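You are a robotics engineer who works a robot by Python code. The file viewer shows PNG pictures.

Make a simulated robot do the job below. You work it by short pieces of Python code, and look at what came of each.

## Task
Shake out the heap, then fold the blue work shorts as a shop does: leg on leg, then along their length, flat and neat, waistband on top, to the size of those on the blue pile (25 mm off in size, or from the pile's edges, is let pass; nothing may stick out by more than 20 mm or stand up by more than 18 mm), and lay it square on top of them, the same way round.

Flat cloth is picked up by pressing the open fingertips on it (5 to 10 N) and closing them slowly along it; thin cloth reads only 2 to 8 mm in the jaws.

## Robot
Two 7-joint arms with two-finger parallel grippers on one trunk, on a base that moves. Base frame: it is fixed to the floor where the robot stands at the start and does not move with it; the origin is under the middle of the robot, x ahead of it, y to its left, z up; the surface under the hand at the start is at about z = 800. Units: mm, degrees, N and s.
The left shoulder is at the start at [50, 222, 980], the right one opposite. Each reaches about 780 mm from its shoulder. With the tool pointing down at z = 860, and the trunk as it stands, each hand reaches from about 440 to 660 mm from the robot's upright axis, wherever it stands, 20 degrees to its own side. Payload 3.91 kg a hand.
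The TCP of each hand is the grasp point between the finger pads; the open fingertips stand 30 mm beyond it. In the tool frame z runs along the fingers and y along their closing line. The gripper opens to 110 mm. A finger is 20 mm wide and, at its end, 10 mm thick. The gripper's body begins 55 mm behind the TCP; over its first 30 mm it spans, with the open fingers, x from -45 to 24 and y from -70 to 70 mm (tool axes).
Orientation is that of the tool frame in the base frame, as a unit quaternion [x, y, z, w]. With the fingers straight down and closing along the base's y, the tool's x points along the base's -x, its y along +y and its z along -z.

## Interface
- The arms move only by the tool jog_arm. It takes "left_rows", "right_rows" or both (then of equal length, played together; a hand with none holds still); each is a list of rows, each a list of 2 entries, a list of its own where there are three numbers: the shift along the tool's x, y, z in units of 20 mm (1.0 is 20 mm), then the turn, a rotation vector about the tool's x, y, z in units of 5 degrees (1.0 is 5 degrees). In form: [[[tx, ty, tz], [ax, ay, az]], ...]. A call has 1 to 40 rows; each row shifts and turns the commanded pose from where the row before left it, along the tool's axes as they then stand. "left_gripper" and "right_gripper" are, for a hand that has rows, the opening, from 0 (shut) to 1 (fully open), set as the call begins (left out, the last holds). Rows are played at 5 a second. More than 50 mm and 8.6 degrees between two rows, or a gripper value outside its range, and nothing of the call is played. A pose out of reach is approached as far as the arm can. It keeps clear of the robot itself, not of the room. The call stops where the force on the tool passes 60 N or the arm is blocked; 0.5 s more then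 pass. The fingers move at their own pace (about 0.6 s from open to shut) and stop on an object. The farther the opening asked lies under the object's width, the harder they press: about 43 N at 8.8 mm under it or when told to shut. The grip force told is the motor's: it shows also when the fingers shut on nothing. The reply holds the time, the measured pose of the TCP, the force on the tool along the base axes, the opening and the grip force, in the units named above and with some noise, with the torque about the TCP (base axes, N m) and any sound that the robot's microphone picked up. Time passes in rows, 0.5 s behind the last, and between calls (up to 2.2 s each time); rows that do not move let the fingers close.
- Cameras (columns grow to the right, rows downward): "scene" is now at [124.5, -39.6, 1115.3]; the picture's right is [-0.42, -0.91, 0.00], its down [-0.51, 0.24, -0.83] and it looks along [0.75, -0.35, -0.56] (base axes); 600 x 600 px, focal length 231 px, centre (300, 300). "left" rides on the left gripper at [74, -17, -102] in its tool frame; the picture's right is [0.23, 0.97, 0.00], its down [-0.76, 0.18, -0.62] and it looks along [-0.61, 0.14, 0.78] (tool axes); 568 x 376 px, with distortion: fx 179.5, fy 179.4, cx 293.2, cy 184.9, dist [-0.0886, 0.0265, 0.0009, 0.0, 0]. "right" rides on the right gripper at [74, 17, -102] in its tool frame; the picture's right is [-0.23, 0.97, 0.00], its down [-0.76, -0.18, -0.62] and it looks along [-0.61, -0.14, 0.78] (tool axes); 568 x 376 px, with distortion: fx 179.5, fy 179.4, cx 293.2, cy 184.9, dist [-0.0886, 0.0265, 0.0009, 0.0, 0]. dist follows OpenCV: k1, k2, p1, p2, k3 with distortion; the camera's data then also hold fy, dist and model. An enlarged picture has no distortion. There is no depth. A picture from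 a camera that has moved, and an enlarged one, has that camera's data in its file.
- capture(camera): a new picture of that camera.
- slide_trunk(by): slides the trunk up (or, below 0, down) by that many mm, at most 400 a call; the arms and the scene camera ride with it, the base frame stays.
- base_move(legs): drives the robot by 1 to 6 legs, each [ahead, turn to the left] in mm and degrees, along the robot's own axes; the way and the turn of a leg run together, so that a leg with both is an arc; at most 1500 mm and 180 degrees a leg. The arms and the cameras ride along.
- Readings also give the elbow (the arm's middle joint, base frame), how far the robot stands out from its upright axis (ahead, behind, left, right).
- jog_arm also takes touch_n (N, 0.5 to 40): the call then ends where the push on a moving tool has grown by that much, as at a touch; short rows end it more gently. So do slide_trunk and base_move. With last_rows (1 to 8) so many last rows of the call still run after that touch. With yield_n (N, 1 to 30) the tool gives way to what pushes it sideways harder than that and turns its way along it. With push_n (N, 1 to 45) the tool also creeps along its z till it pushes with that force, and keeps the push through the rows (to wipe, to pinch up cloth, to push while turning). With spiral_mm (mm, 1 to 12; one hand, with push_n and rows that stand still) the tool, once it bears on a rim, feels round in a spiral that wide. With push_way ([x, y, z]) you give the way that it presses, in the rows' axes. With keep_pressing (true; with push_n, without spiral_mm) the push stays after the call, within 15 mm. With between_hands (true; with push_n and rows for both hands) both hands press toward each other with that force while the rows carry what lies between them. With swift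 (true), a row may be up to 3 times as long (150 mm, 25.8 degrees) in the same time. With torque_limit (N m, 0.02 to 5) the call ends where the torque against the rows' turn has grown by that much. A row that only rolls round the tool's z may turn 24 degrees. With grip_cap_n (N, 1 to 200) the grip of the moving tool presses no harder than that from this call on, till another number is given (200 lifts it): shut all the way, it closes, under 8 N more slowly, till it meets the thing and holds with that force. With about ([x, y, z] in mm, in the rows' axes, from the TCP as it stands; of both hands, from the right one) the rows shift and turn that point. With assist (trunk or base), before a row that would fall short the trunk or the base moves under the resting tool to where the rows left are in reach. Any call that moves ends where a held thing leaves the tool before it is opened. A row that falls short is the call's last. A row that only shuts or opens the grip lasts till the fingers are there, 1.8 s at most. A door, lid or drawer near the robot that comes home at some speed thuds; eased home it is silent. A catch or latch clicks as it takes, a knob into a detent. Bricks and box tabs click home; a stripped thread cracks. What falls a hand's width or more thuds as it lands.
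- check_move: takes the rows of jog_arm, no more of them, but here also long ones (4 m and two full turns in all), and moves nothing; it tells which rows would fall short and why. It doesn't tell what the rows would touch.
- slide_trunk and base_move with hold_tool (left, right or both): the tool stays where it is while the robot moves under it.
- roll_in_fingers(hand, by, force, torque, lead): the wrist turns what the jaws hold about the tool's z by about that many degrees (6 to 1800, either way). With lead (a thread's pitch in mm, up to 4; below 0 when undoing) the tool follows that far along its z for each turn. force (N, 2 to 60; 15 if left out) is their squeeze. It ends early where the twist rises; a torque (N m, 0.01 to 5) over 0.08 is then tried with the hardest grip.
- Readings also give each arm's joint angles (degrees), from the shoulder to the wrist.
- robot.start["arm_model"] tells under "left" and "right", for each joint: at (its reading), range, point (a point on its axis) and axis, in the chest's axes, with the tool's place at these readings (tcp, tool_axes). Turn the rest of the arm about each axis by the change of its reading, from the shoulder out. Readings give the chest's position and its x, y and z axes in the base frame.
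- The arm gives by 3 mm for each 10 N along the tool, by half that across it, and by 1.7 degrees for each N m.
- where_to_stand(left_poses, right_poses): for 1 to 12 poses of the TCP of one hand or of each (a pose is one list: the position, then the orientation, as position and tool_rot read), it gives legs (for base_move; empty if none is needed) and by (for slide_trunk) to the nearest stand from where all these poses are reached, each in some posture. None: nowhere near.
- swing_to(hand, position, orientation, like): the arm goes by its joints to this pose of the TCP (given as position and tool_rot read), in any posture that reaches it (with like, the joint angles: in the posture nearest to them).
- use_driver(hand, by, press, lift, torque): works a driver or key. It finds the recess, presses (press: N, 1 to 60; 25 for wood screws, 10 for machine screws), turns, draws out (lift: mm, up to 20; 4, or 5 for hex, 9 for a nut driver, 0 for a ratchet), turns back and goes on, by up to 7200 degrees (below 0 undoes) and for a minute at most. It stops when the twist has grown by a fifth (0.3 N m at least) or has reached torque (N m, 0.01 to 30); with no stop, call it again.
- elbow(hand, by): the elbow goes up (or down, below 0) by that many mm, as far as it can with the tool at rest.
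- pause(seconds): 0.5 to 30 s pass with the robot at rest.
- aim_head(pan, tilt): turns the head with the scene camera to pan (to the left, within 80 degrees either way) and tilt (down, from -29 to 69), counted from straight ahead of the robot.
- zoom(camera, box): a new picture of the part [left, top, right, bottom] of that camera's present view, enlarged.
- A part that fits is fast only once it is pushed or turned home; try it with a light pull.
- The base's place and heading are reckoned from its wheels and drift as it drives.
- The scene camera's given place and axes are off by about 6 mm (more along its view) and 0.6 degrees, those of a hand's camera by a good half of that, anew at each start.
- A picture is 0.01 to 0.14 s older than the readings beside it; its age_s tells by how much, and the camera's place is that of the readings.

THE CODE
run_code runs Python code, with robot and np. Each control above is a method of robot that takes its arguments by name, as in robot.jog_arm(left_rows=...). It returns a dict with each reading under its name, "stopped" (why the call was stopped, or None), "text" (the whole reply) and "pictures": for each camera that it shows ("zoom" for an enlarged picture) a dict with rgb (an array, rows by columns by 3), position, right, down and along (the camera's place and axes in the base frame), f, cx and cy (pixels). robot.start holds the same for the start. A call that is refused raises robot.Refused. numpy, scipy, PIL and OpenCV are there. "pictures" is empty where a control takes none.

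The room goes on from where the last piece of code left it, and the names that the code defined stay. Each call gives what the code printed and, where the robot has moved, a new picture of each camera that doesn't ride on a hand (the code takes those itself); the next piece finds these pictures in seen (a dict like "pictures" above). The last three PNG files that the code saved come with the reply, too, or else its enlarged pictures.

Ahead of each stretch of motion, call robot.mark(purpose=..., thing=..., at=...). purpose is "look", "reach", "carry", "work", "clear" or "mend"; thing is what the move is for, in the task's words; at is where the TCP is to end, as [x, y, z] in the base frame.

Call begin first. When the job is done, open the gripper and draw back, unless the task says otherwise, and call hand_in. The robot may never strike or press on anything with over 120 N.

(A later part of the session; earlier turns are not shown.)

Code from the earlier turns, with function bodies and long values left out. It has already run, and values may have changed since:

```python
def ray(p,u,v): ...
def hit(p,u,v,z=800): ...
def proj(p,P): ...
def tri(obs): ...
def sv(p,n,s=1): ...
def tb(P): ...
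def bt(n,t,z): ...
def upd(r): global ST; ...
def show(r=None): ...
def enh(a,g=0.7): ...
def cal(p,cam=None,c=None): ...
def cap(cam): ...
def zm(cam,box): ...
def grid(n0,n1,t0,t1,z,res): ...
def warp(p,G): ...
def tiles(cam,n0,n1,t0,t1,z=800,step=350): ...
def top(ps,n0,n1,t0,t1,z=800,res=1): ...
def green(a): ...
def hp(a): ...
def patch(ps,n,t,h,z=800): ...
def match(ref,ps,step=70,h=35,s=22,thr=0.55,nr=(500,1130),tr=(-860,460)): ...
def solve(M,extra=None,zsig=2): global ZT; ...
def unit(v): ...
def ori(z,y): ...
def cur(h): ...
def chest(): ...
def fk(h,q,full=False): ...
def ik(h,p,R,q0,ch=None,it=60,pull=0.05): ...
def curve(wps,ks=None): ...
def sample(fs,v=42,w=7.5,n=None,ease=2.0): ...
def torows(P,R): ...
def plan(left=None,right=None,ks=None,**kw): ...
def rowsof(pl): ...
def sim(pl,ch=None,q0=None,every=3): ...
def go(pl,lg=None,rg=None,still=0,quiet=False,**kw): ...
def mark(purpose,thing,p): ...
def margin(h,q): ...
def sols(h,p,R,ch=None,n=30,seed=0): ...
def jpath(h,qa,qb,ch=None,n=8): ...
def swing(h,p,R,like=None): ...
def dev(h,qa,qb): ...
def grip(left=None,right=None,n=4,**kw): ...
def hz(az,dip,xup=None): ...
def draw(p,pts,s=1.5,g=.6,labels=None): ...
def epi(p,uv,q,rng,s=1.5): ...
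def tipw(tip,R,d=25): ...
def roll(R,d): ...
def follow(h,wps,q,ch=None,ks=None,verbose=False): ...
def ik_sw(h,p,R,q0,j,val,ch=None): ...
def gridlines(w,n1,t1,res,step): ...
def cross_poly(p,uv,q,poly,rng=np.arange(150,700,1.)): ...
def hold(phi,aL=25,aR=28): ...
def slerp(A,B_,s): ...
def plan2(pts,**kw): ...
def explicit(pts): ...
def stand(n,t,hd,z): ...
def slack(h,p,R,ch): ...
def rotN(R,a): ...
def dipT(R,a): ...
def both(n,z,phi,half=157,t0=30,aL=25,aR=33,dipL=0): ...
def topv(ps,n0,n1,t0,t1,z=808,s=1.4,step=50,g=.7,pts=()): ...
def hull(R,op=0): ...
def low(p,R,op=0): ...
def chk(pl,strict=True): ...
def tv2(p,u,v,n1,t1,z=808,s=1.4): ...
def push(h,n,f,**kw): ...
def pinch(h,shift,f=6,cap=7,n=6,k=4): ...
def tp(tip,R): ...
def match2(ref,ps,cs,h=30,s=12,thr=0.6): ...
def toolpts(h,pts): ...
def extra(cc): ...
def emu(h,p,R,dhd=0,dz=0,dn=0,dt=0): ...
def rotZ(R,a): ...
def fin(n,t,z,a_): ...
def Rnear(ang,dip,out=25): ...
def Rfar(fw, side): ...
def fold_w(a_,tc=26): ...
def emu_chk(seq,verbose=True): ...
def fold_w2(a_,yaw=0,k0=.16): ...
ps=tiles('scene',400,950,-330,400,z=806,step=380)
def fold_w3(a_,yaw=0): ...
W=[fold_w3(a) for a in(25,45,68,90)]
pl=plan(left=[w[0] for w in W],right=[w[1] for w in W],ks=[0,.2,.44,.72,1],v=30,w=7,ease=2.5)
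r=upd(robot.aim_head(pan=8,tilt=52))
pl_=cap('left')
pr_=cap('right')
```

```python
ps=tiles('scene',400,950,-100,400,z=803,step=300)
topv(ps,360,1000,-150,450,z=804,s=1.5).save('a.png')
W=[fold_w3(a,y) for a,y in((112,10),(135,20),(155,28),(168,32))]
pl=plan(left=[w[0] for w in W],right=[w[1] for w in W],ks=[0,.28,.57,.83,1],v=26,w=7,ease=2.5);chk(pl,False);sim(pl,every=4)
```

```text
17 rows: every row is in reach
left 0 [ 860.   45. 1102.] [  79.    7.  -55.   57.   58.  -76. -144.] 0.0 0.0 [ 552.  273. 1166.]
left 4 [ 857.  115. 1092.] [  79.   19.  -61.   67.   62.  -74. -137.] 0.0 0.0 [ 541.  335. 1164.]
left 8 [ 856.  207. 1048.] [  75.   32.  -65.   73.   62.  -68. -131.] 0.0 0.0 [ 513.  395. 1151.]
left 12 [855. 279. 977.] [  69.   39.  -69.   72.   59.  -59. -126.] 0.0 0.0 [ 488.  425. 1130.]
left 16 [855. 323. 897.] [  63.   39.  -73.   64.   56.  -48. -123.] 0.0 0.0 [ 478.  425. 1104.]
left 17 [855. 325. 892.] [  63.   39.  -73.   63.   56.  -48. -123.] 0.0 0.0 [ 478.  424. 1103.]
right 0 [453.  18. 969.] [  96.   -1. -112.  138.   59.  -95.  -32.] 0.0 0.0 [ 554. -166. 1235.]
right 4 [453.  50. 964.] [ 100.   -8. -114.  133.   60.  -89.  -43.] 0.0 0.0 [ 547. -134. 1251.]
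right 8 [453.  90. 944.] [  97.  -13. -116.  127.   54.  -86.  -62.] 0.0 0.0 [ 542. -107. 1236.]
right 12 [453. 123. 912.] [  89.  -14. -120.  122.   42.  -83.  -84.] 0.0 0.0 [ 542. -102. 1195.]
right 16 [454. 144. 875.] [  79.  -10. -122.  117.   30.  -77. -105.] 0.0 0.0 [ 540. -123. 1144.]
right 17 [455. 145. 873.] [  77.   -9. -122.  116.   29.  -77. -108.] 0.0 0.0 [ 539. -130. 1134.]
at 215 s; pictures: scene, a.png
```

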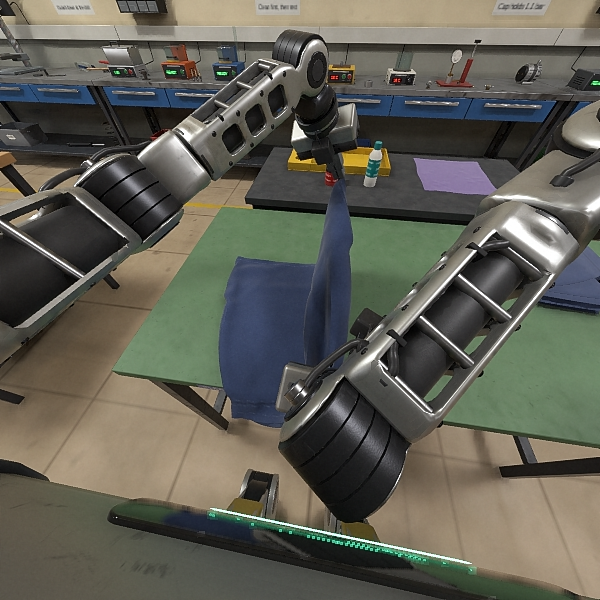

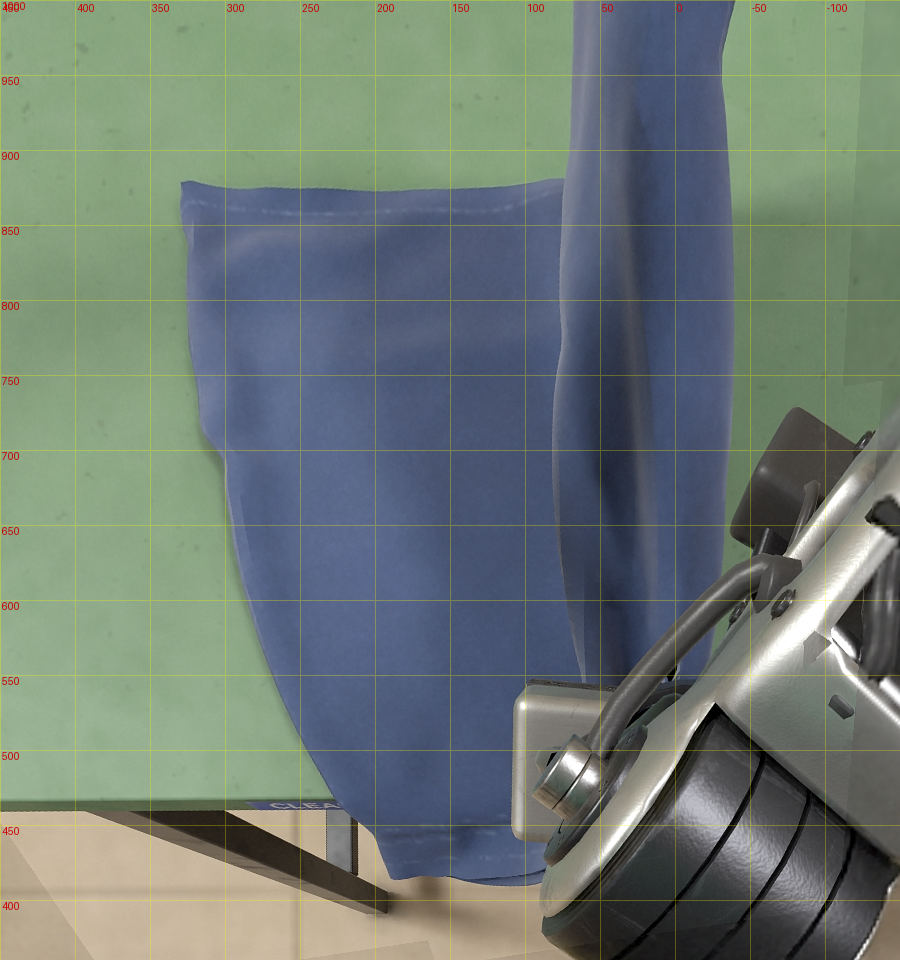

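```python
def fold_w4(a_,yaw=0,kn=.95,kf=.97):
    c,s=np.cos(np.radians(a_)),np.sin(np.radians(a_))
    near=tp([464,12-150*c*kn,818+146*s*kn*.97],Rnear(a_*0.94,58+12*min(1,a_/90),25-15*s))
    far=tp([870,28-300*c*kf,808+300*s*kf*.97],rotZ(Rfar(30,-22),yaw))
    return far,near
W=[fold_w4(*x) for x in((112,8,.9,.95),(135,16,.95,.97),(150,22,.98,.99),(163,25,1,1))]
for w in W: print((w[0][0]+30*w[0][1][:,2]).round(0),(w[1][0]+30*w[1][1][:,2]).round(0),np.linalg.norm(w[0][0]+30*w[0][1][:,2]-w[1][0]-30*w[1][1][:,2]).round())
pl=plan(left=[w[0] for w in W],right=[w[1] for w in W],ks=[0,.3,.61,.82,1],v=30,w=7.5,ease=2.5);chk(pl)
mark('work','right leg of the blue work shorts, folded onto the left leg',W[-1][0][0])
r=go(pl)
pl_=cap('left');pr_=cap('right')
draw(pl_,[],s=1.8).save('b.png');draw(pr_,[],s=1.8).save('c.png')
ps=tiles('scene',400,950,-100,400,z=803,step=300)
topv(ps,360,1000,-150,450,z=808,s=1.5).save('a.png')
```

```text
[ 870.  135. 1064.] [464.  63. 936.] 432.0
[ 870.  234. 1008.] [464. 113. 913.] 434.0
[870. 285. 952.] [464. 139. 887.] 436.0
[870. 315. 893.] [464. 155. 859.] 437.0
15 rows: every row is in reach
left at [851.9 318.2 917.7] err [-1.1  0.3  0.1] 0.2 F [1.2, 0.7, 1.2] open 1.3 grip 43.3 q [  53.   36.  -49.   66.   50.  -58. -139.]
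right at [450.3 146.6 884.2] err [0.4 0.6 0. ] 0.2 F [-0.2, 0.0, -2.6] open 3.2 grip 43.0 q [  79.  -11. -121.  117.   32.  -80. -102.]
rows 15 t 218.8 stopped None ["left joints allow a turn about the tool's z of: [40.0, -320.0]", "right joints allow a turn about the tool's z of: [190.0, -80.0]"]
at 219 s; pictures: scene, b.png, c.png, a.png
```

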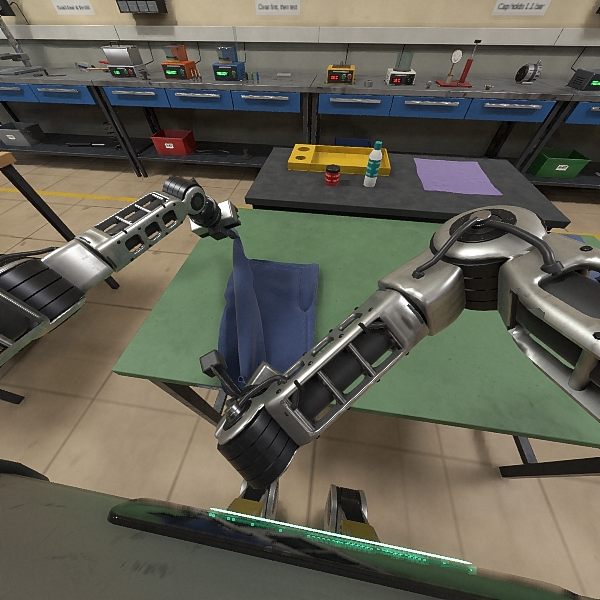

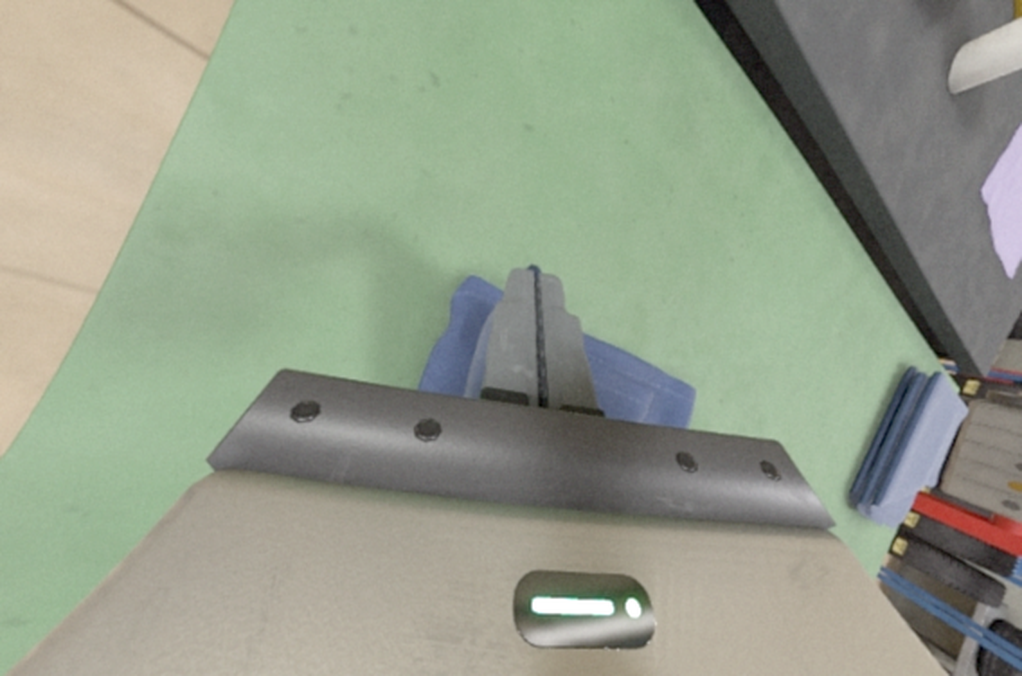

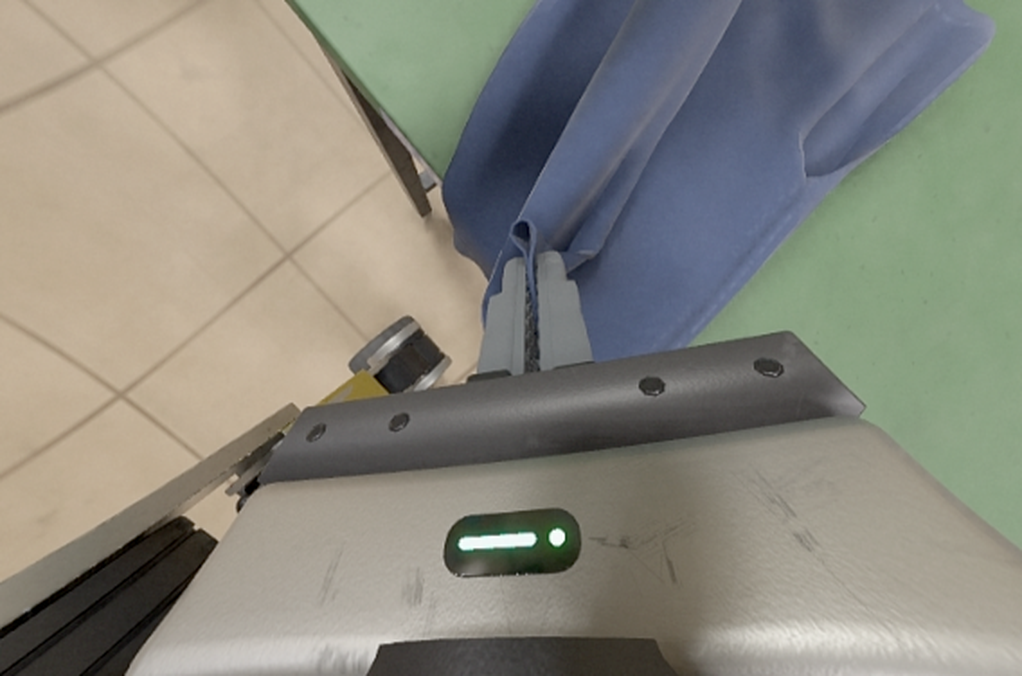

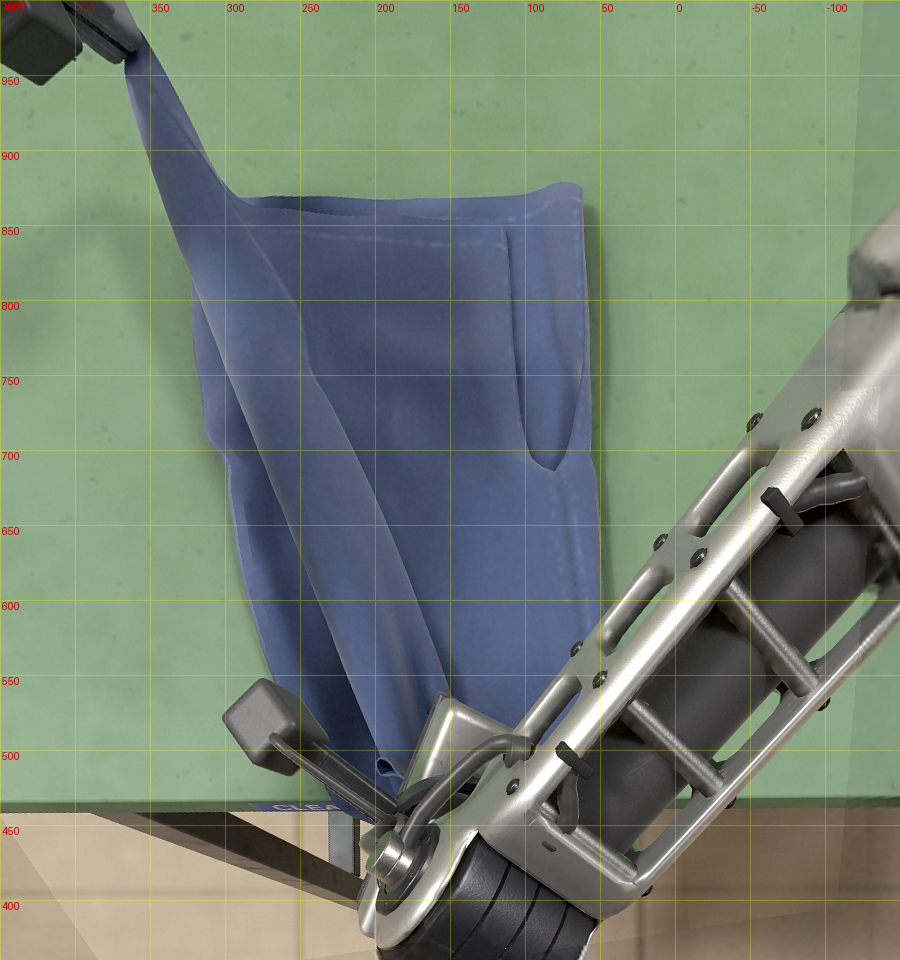

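```python
a=zm('scene',[190,215,350,400]);draw(a,[],s=1000/a['rgb'].shape[1]).save('a.png')
b=zm('right',[220,0,568,220]);draw(b,[],s=1100/b['rgb'].shape[1]).save('b.png')
c=zm('left',[200,120,420,260]);draw(c,[],s=1000/c['rgb'].shape[1]).save('c.png')
```

```text
at 219 s; pictures: a.png, b.png, c.png
```

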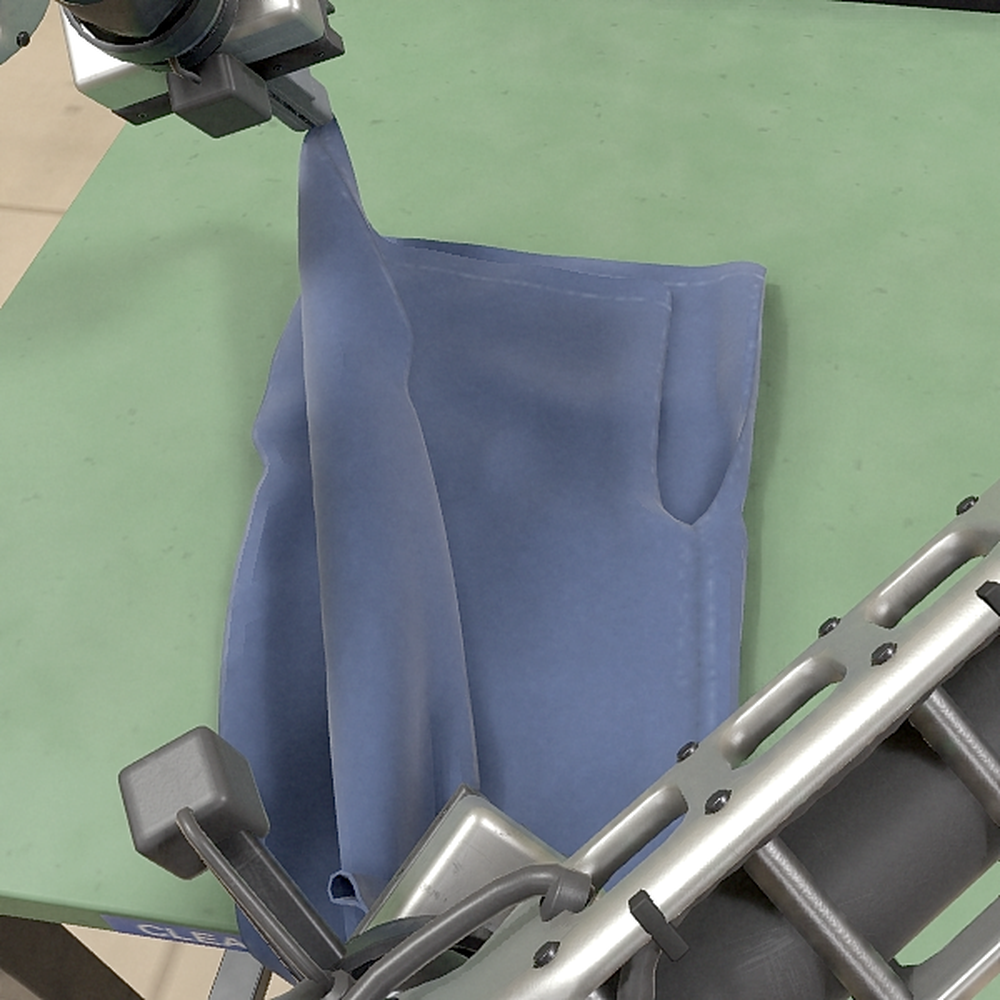

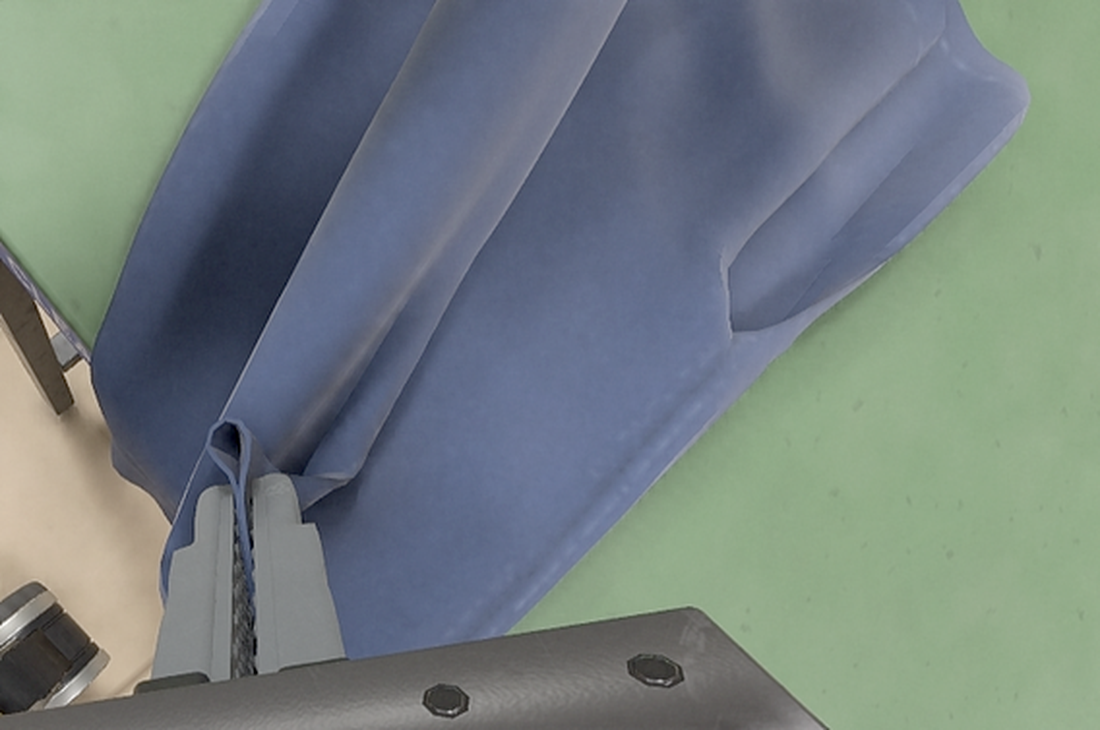

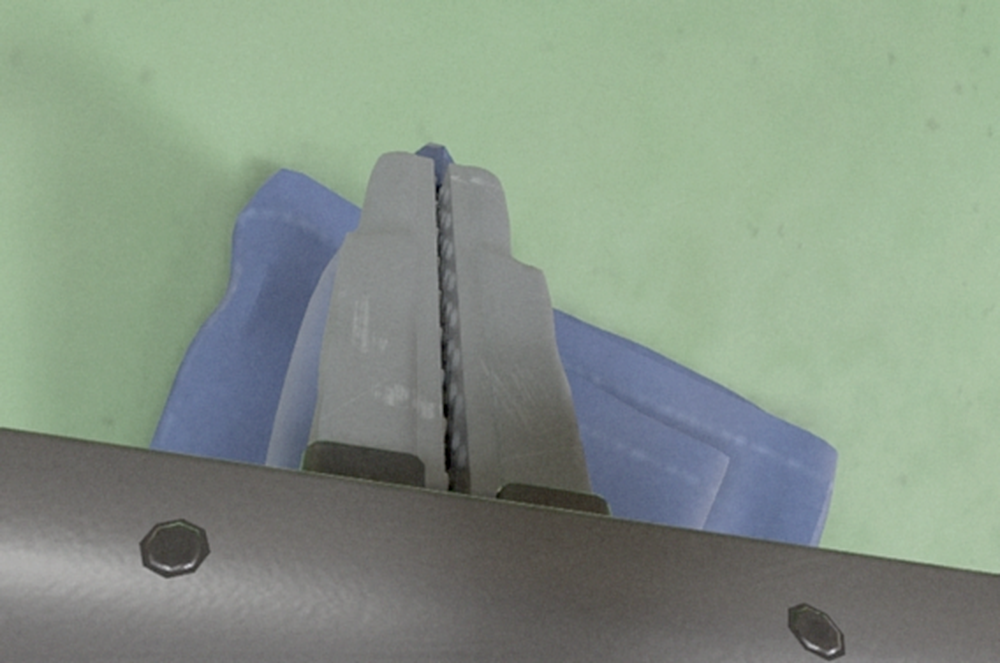

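```python
def fw5(tf,hf,tn,hn,ang,yaw,nf=876,nn=468):
    s=np.sin(np.radians(ang))
    return tp([nf,tf,803+hf],rotZ(Rfar(30,-22),yaw)),tp([nn,tn,803+hn],Rnear(ang*0.94,58+12*min(1,ang/90),25-15*s))
W=[fw5(*x) for x in((220,185,110,100,140,24),(110,262,55,138,112,20),(20,284,8,146,90,16),(-20,272,-8,138,82,15))]
pl=plan(left=[w[0] for w in W],right=[w[1] for w in W],ks=[0,.33,.66,.89,1],v=32,w=7.5,ease=2.5);chk(pl);sim(pl,every=5)
mark('mend','right leg of the blue work shorts',W[-1][0][0])
r=go(pl,still=2)
pl_=cap('left');pr_=cap('right')
draw(pl_,[],s=1.8).save('b.png');draw(pr_,[],s=1.8).save('c.png')
a=zm('scene',[190,160,420,400]);draw(a,[],s=1000/a['rgb'].shape[1]).save('a.png')
```

```text
16 rows: every row is in reach
left 0 [852. 318. 918.] [  54.   36.  -50.   67.   51.  -57. -139.] 0.0 0.0 [ 466.  417. 1073.]
left 5 [859. 240. 998.] [  66.   32.  -58.   72.   51.  -67. -127.] 0.0 0.0 [ 500.  397. 1112.]
left 10 [ 859.  122. 1086.] [  80.   19.  -65.   68.   55.  -76. -120.] 0.0 0.0 [ 542.  332. 1167.]
left 15 [ 860.   -9. 1102.] [  87.   -1.  -71.   49.   58.  -71. -121.] 0.0 0.0 [ 555.  227. 1202.]
left 16 [ 860.  -14. 1100.] [  87.   -2.  -72.   48.   59.  -70. -121.] 0.0 0.0 [ 554.  222. 1203.]
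right 0 [450. 147. 884.] [  77.  -10. -119.  117.   31.  -82. -104.] 0.0 0.0 [ 537. -121. 1135.]
right 5 [452. 112. 921.] [  73.   -5. -111.  124.   34.  -97.  -95.] 0.0 0.0 [ 537. -146. 1117.]
right 10 [453.  57. 965.] [  80.   -1. -105.  133.   48. -106.  -64.] 0.0 0.0 [ 549. -167. 1152.]
right 15 [453.  -5. 968.] [  91.    4. -112.  142.   55. -101.  -28.] 0.0 0.0 [ 555. -193. 1205.]
right 16 [453.  -7. 967.] [  92.    3. -113.  142.   56. -100.  -25.] 0.0 0.0 [ 555. -189. 1214.]
left at [ 861.8  -14.4 1099.5] err [ 2.  -0.3 -0. ] 0.5 F [0.5, -0.6, 0.9] open 1.3 grip 43.1 q [  81.   -6.  -56.   46.   44.  -76. -126.]
right at [453.1  -8.  966.6] err [ 0.6 -1.2 -0.1] 0.4 F [-1.3, 0.0, -0.3] open 3.2 grip 42.8 q [  94.    3. -114.  142.   56.  -98.  -24.]
rows 18 t 222.8 stopped None ['left_mean force: [0.45, -0.6, 0.76]', 'right_mean force: [-1.74, -0.06, -0.52]', "left joints allow a turn about the tool's z of: [50.0, -310.0]", "right joints allow a turn about the tool's z of: [130.0, -160.0]"]
at 223 s; pictures: scene, b.png, c.png, a.png
```

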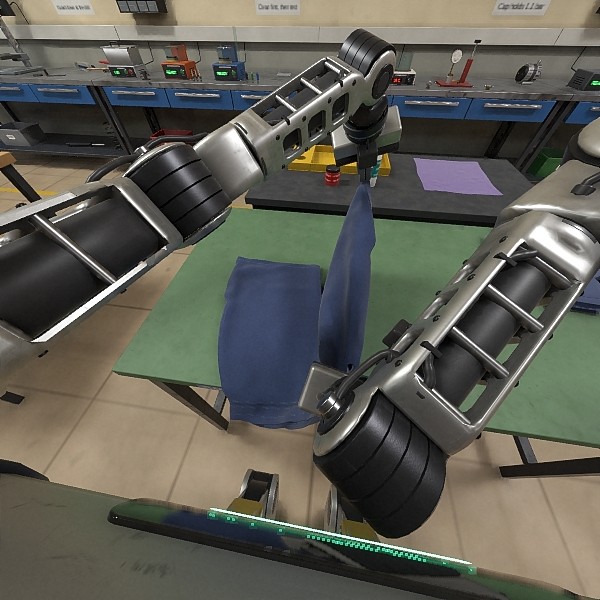

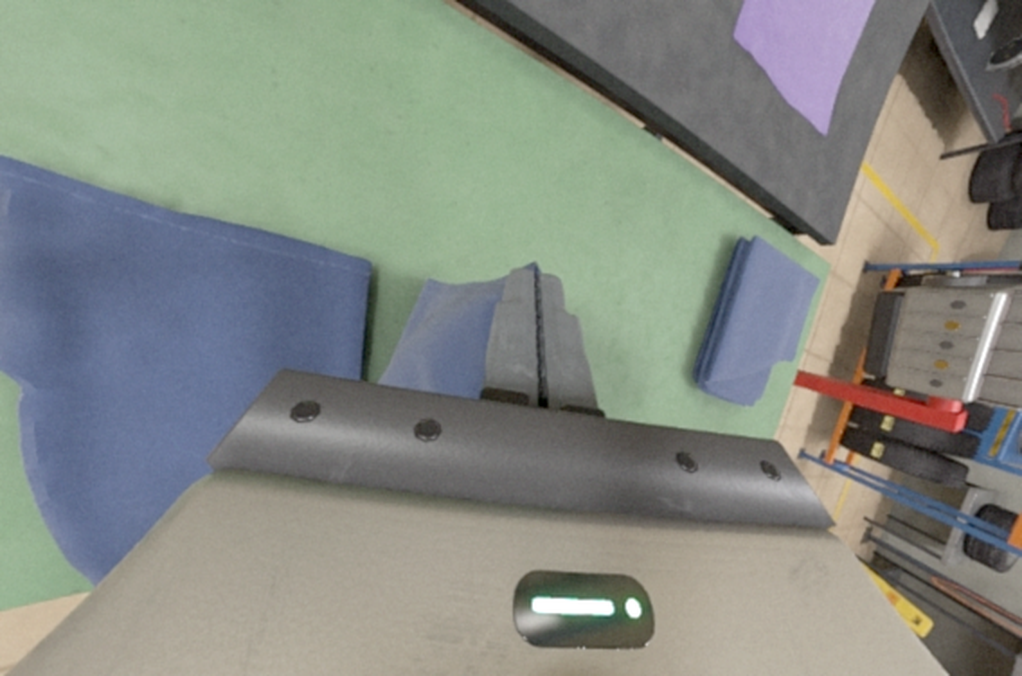

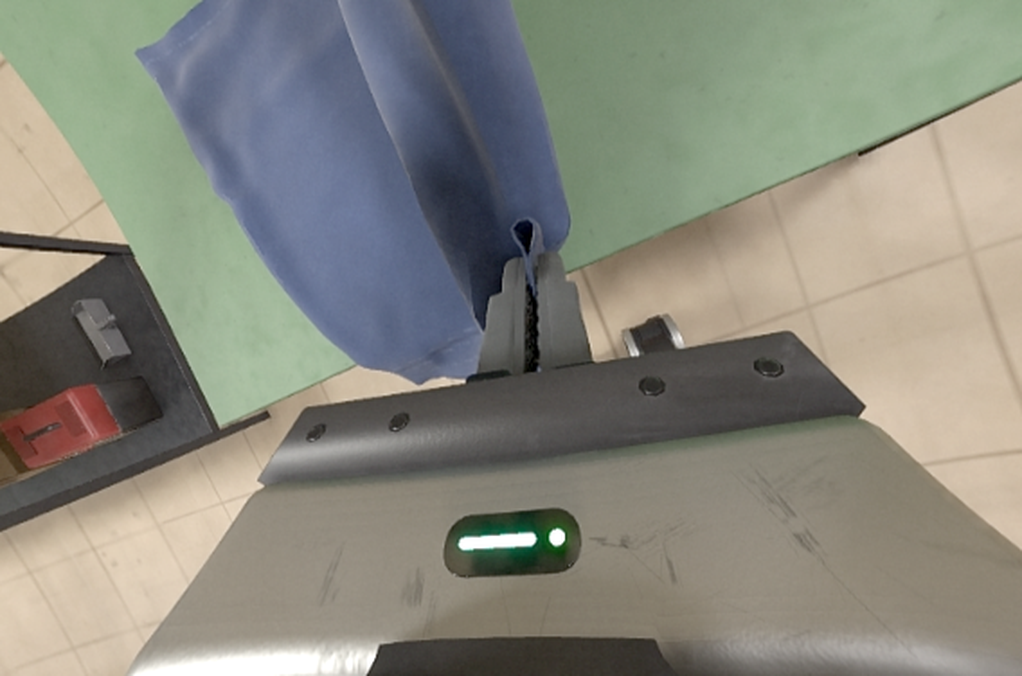

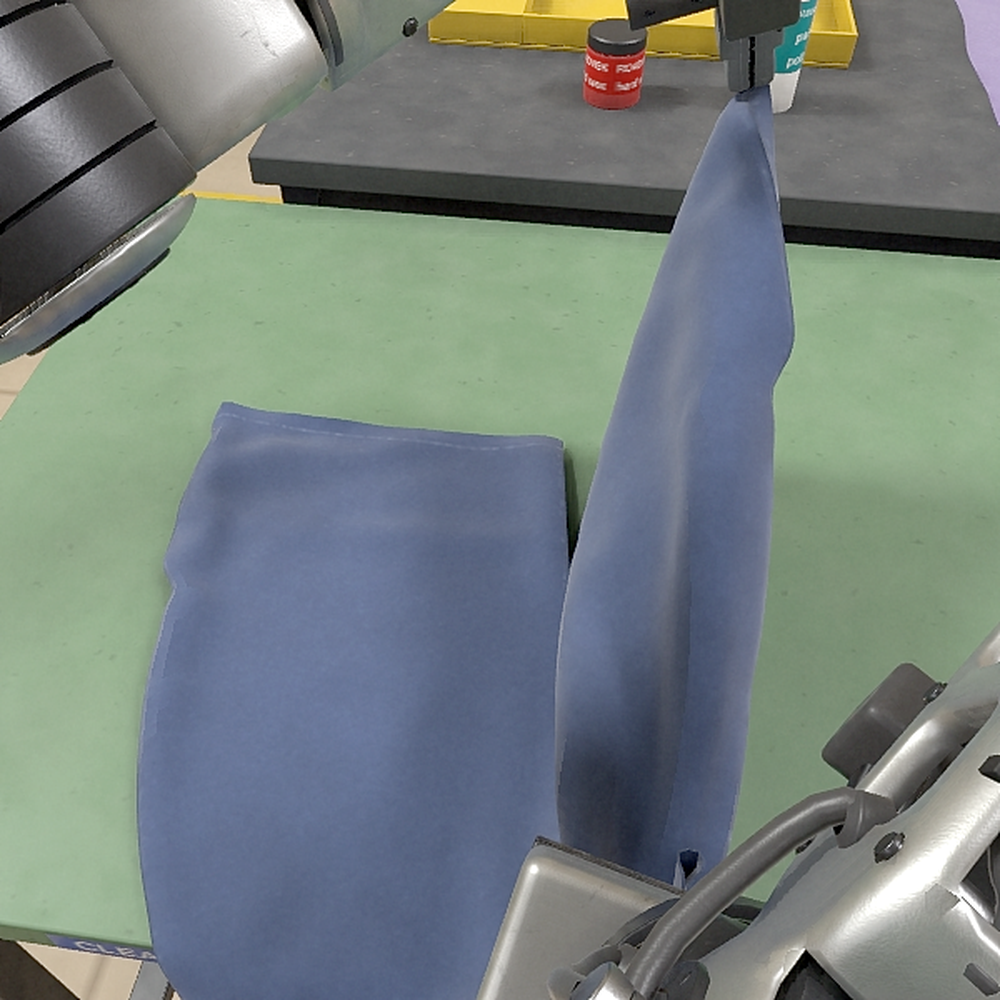

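```python
W=[fw5(*x) for x in((30,268,12,138,92,16),(90,232,45,118,112,19),(160,172,80,90,133,22),(235,104,118,58,153,25))]
pl=plan(left=[w[0] for w in W],right=[w[1] for w in W],ks=[0,.16,.4,.69,1],v=26,w=7.5,ease=2.5);chk(pl)
mark('work','right leg of the blue work shorts, folded onto the left leg',W[-1][0][0])
r=go(pl,still=1)
pl_=cap('left');pr_=cap('right')
draw(pl_,[],s=1.8).save('b.png');draw(pr_,[],s=1.8).save('c.png')
ps=tiles('scene',400,950,-100,400,z=803,step=300)
topv(ps,360,1000,-150,450,z=808,s=1.5).save('a.png')
```

```text
15 rows: every row is in reach
left at [860.1 238.2 930.9] err [ 1.1  0.2 -0.6] 0.4 F [1.7, -0.4, 1.1] open 1.3 grip 43.0 q [  56.   28.  -52.   67.   44.  -62. -130.]
right at [453.4 110.7 885.5] err [ 0.4  0.2 -0.4] 0.4 F [-2.4, -1.0, 0.9] open 3.2 grip 43.6 q [  82.   -9. -123.  122.   34.  -84.  -90.]
rows 16 t 226.6 stopped None ["left joints allow a turn about the tool's z of: [50.0, -280.0]", "right joints allow a turn about the tool's z of: [200.0, -100.0]"]
at 227 s; pictures: scene, b.png, c.png, a.png
```

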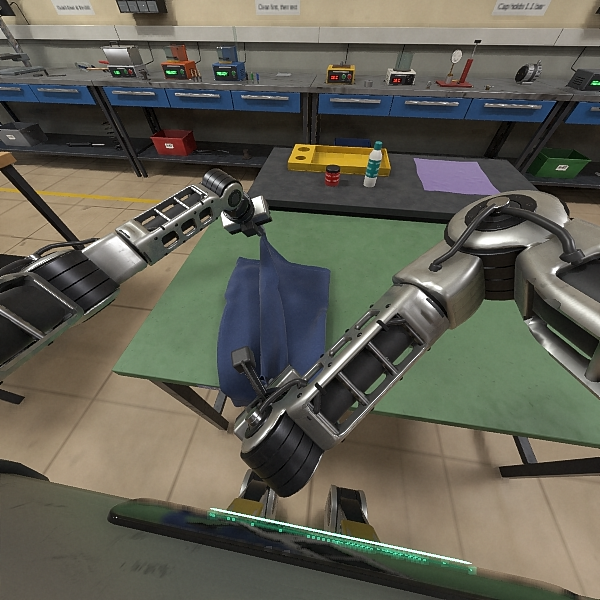

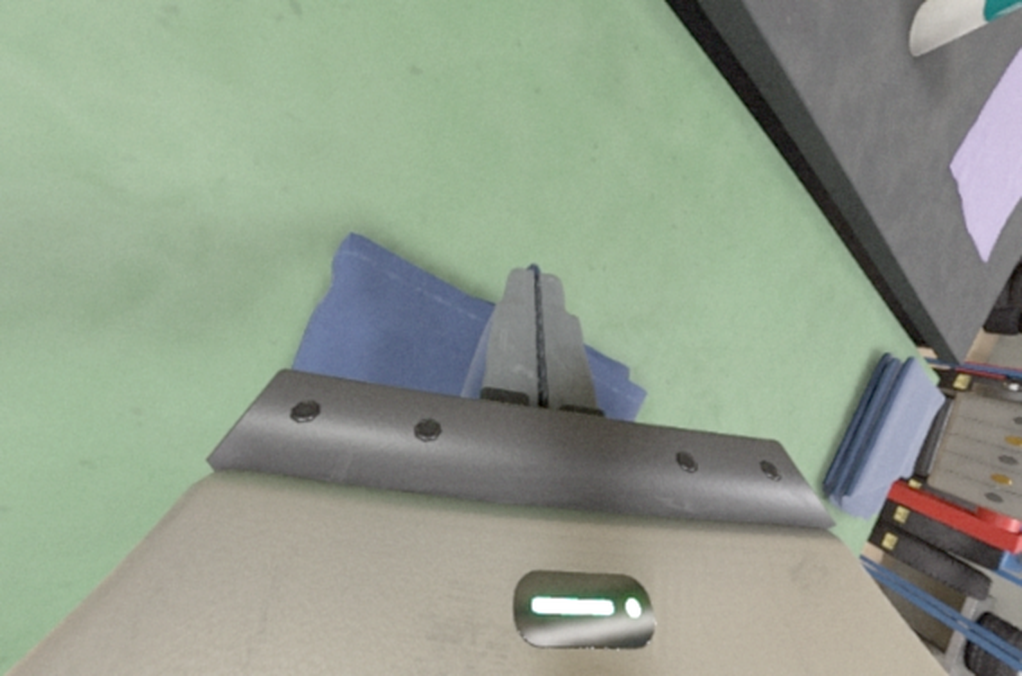

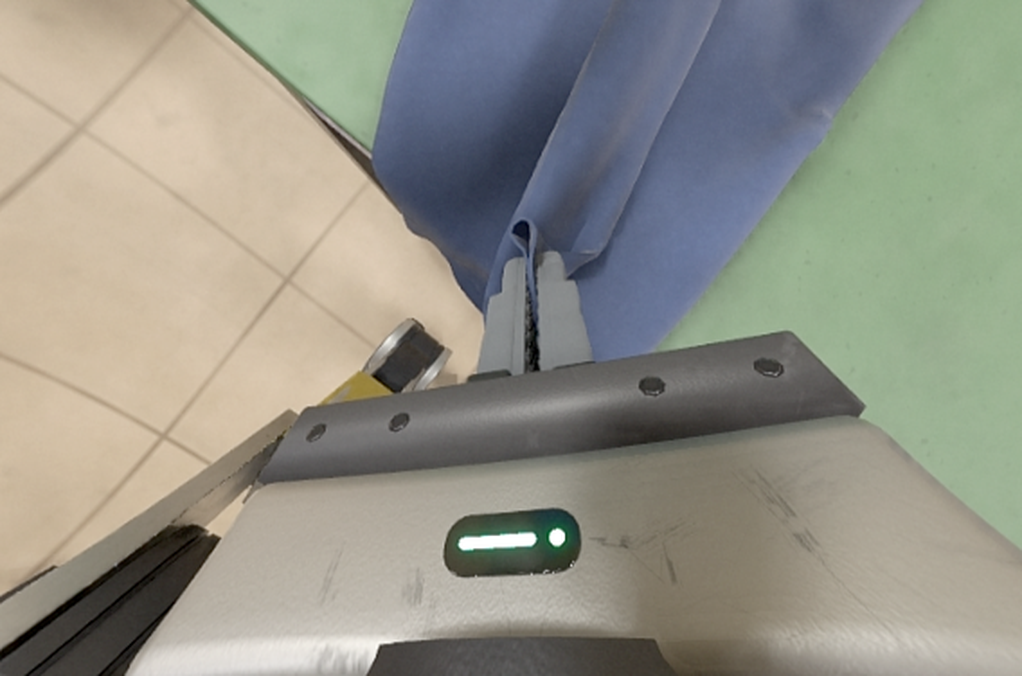

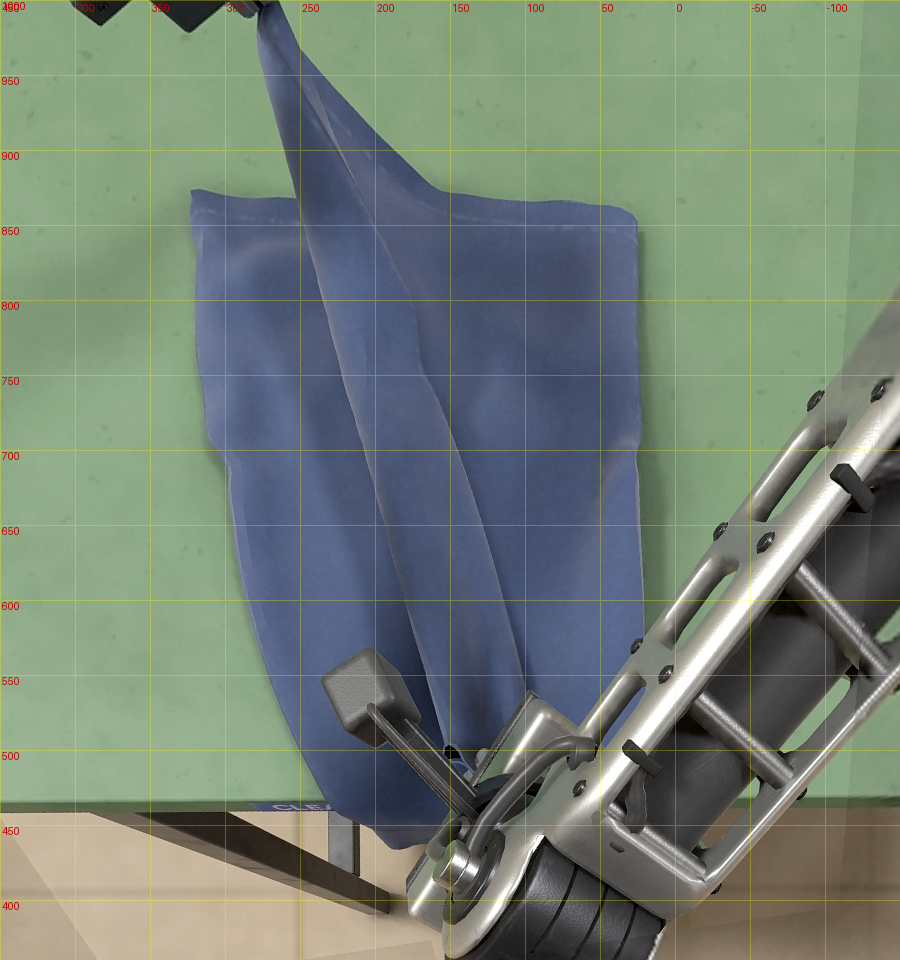

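```python
a=zm('scene',[270,245,360,350]);draw(a,[],s=1000/a['rgb'].shape[1]).save('a.png')
b=zm('right',[380,0,568,160]);draw(b,[],s=1100/b['rgb'].shape[1]).save('b.png')
c=zm('left',[300,170,390,250]);draw(c,[],s=1000/c['rgb'].shape[1]).save('c.png')
```

```text
at 227 s; pictures: a.png, b.png, c.png
```

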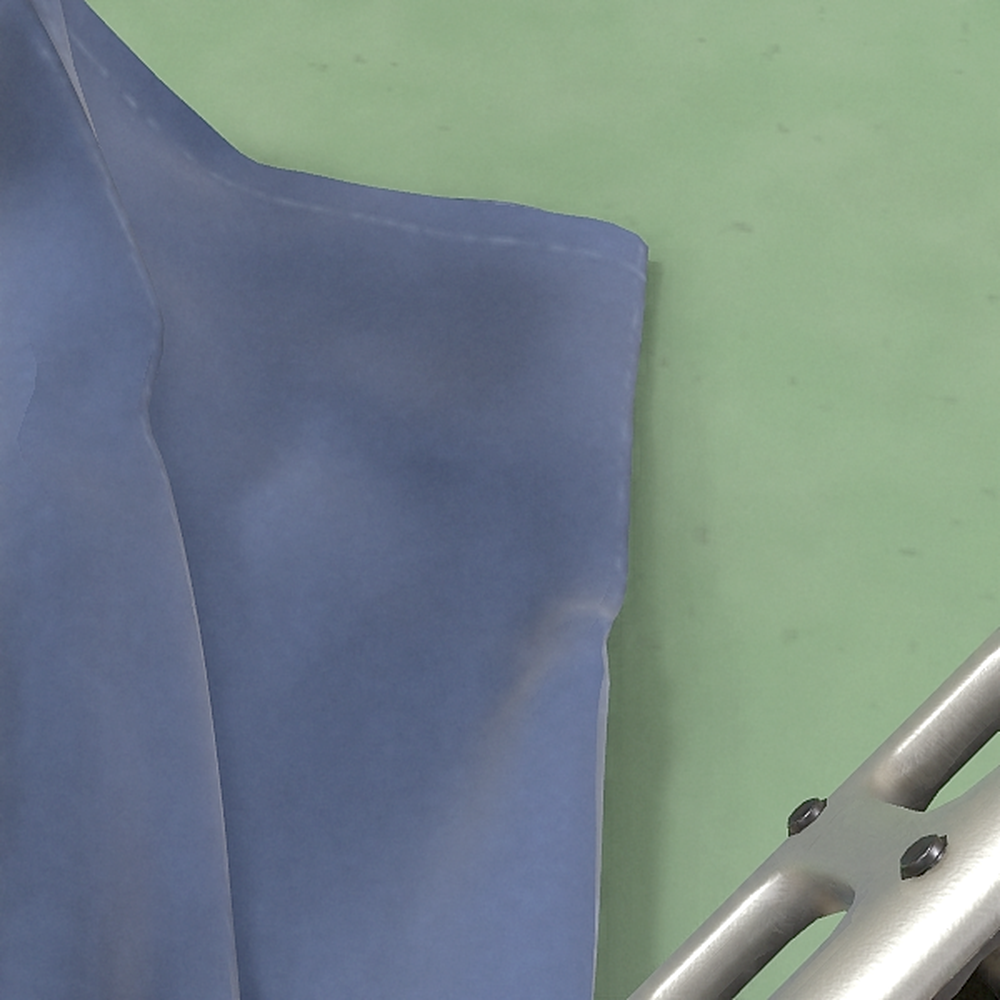

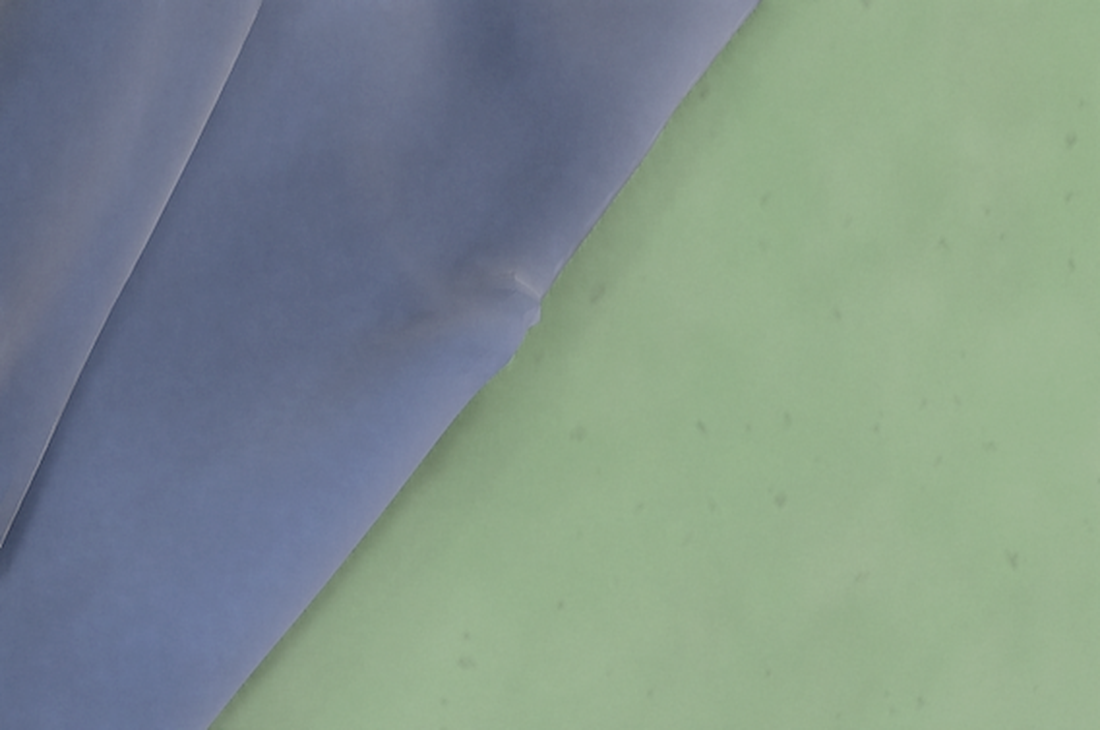

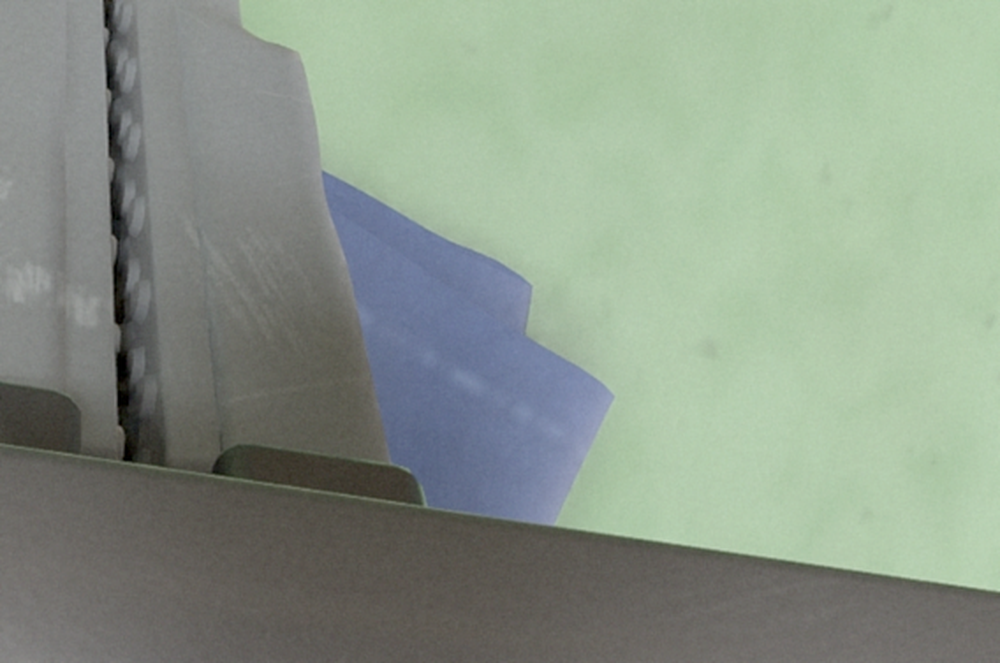

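```python
W=[fw5(252,158,120,64,151,25,nf=886,nn=476)]
pl=plan(left=[w[0] for w in W],right=[w[1] for w in W],v=14,w=7.5,ease=1.5);chk(pl)
mark('mend','right leg of the blue work shorts',W[-1][0][0])
r=go(pl,still=1)
c=zm('left',[150,100,420,260]);draw(c,[],s=1000/c['rgb'].shape[1]).save('c.png')
ps=tiles('scene',400,950,-100,400,z=803,step=300)
topv(ps,360,1000,-150,450,z=808,s=1.5).save('a.png')
```

```text
6 rows: every row is in reach
left at [868.9 254.6 986. ] err [-0.  -0.4  0.5] 0.3 F [-1.1, -1.8, 0.1] open 1.3 grip 42.9 q [  62.   29.  -51.   68.   48.  -68. -133.]
right at [460.6 113.1 891.9] err [-0.4  0.3 -0. ] 0.4 F [0.3, 0.5, 0.2] open 3.2 grip 42.7 q [  82.   -9. -122.  121.   34.  -84.  -90.]
rows 7 t 228.4 stopped None ["left joints allow a turn about the tool's z of: [40.0, -350.0]", "right joints allow a turn about the tool's z of: [210.0, -100.0]"]
at 229 s; pictures: scene, c.png, a.png
```

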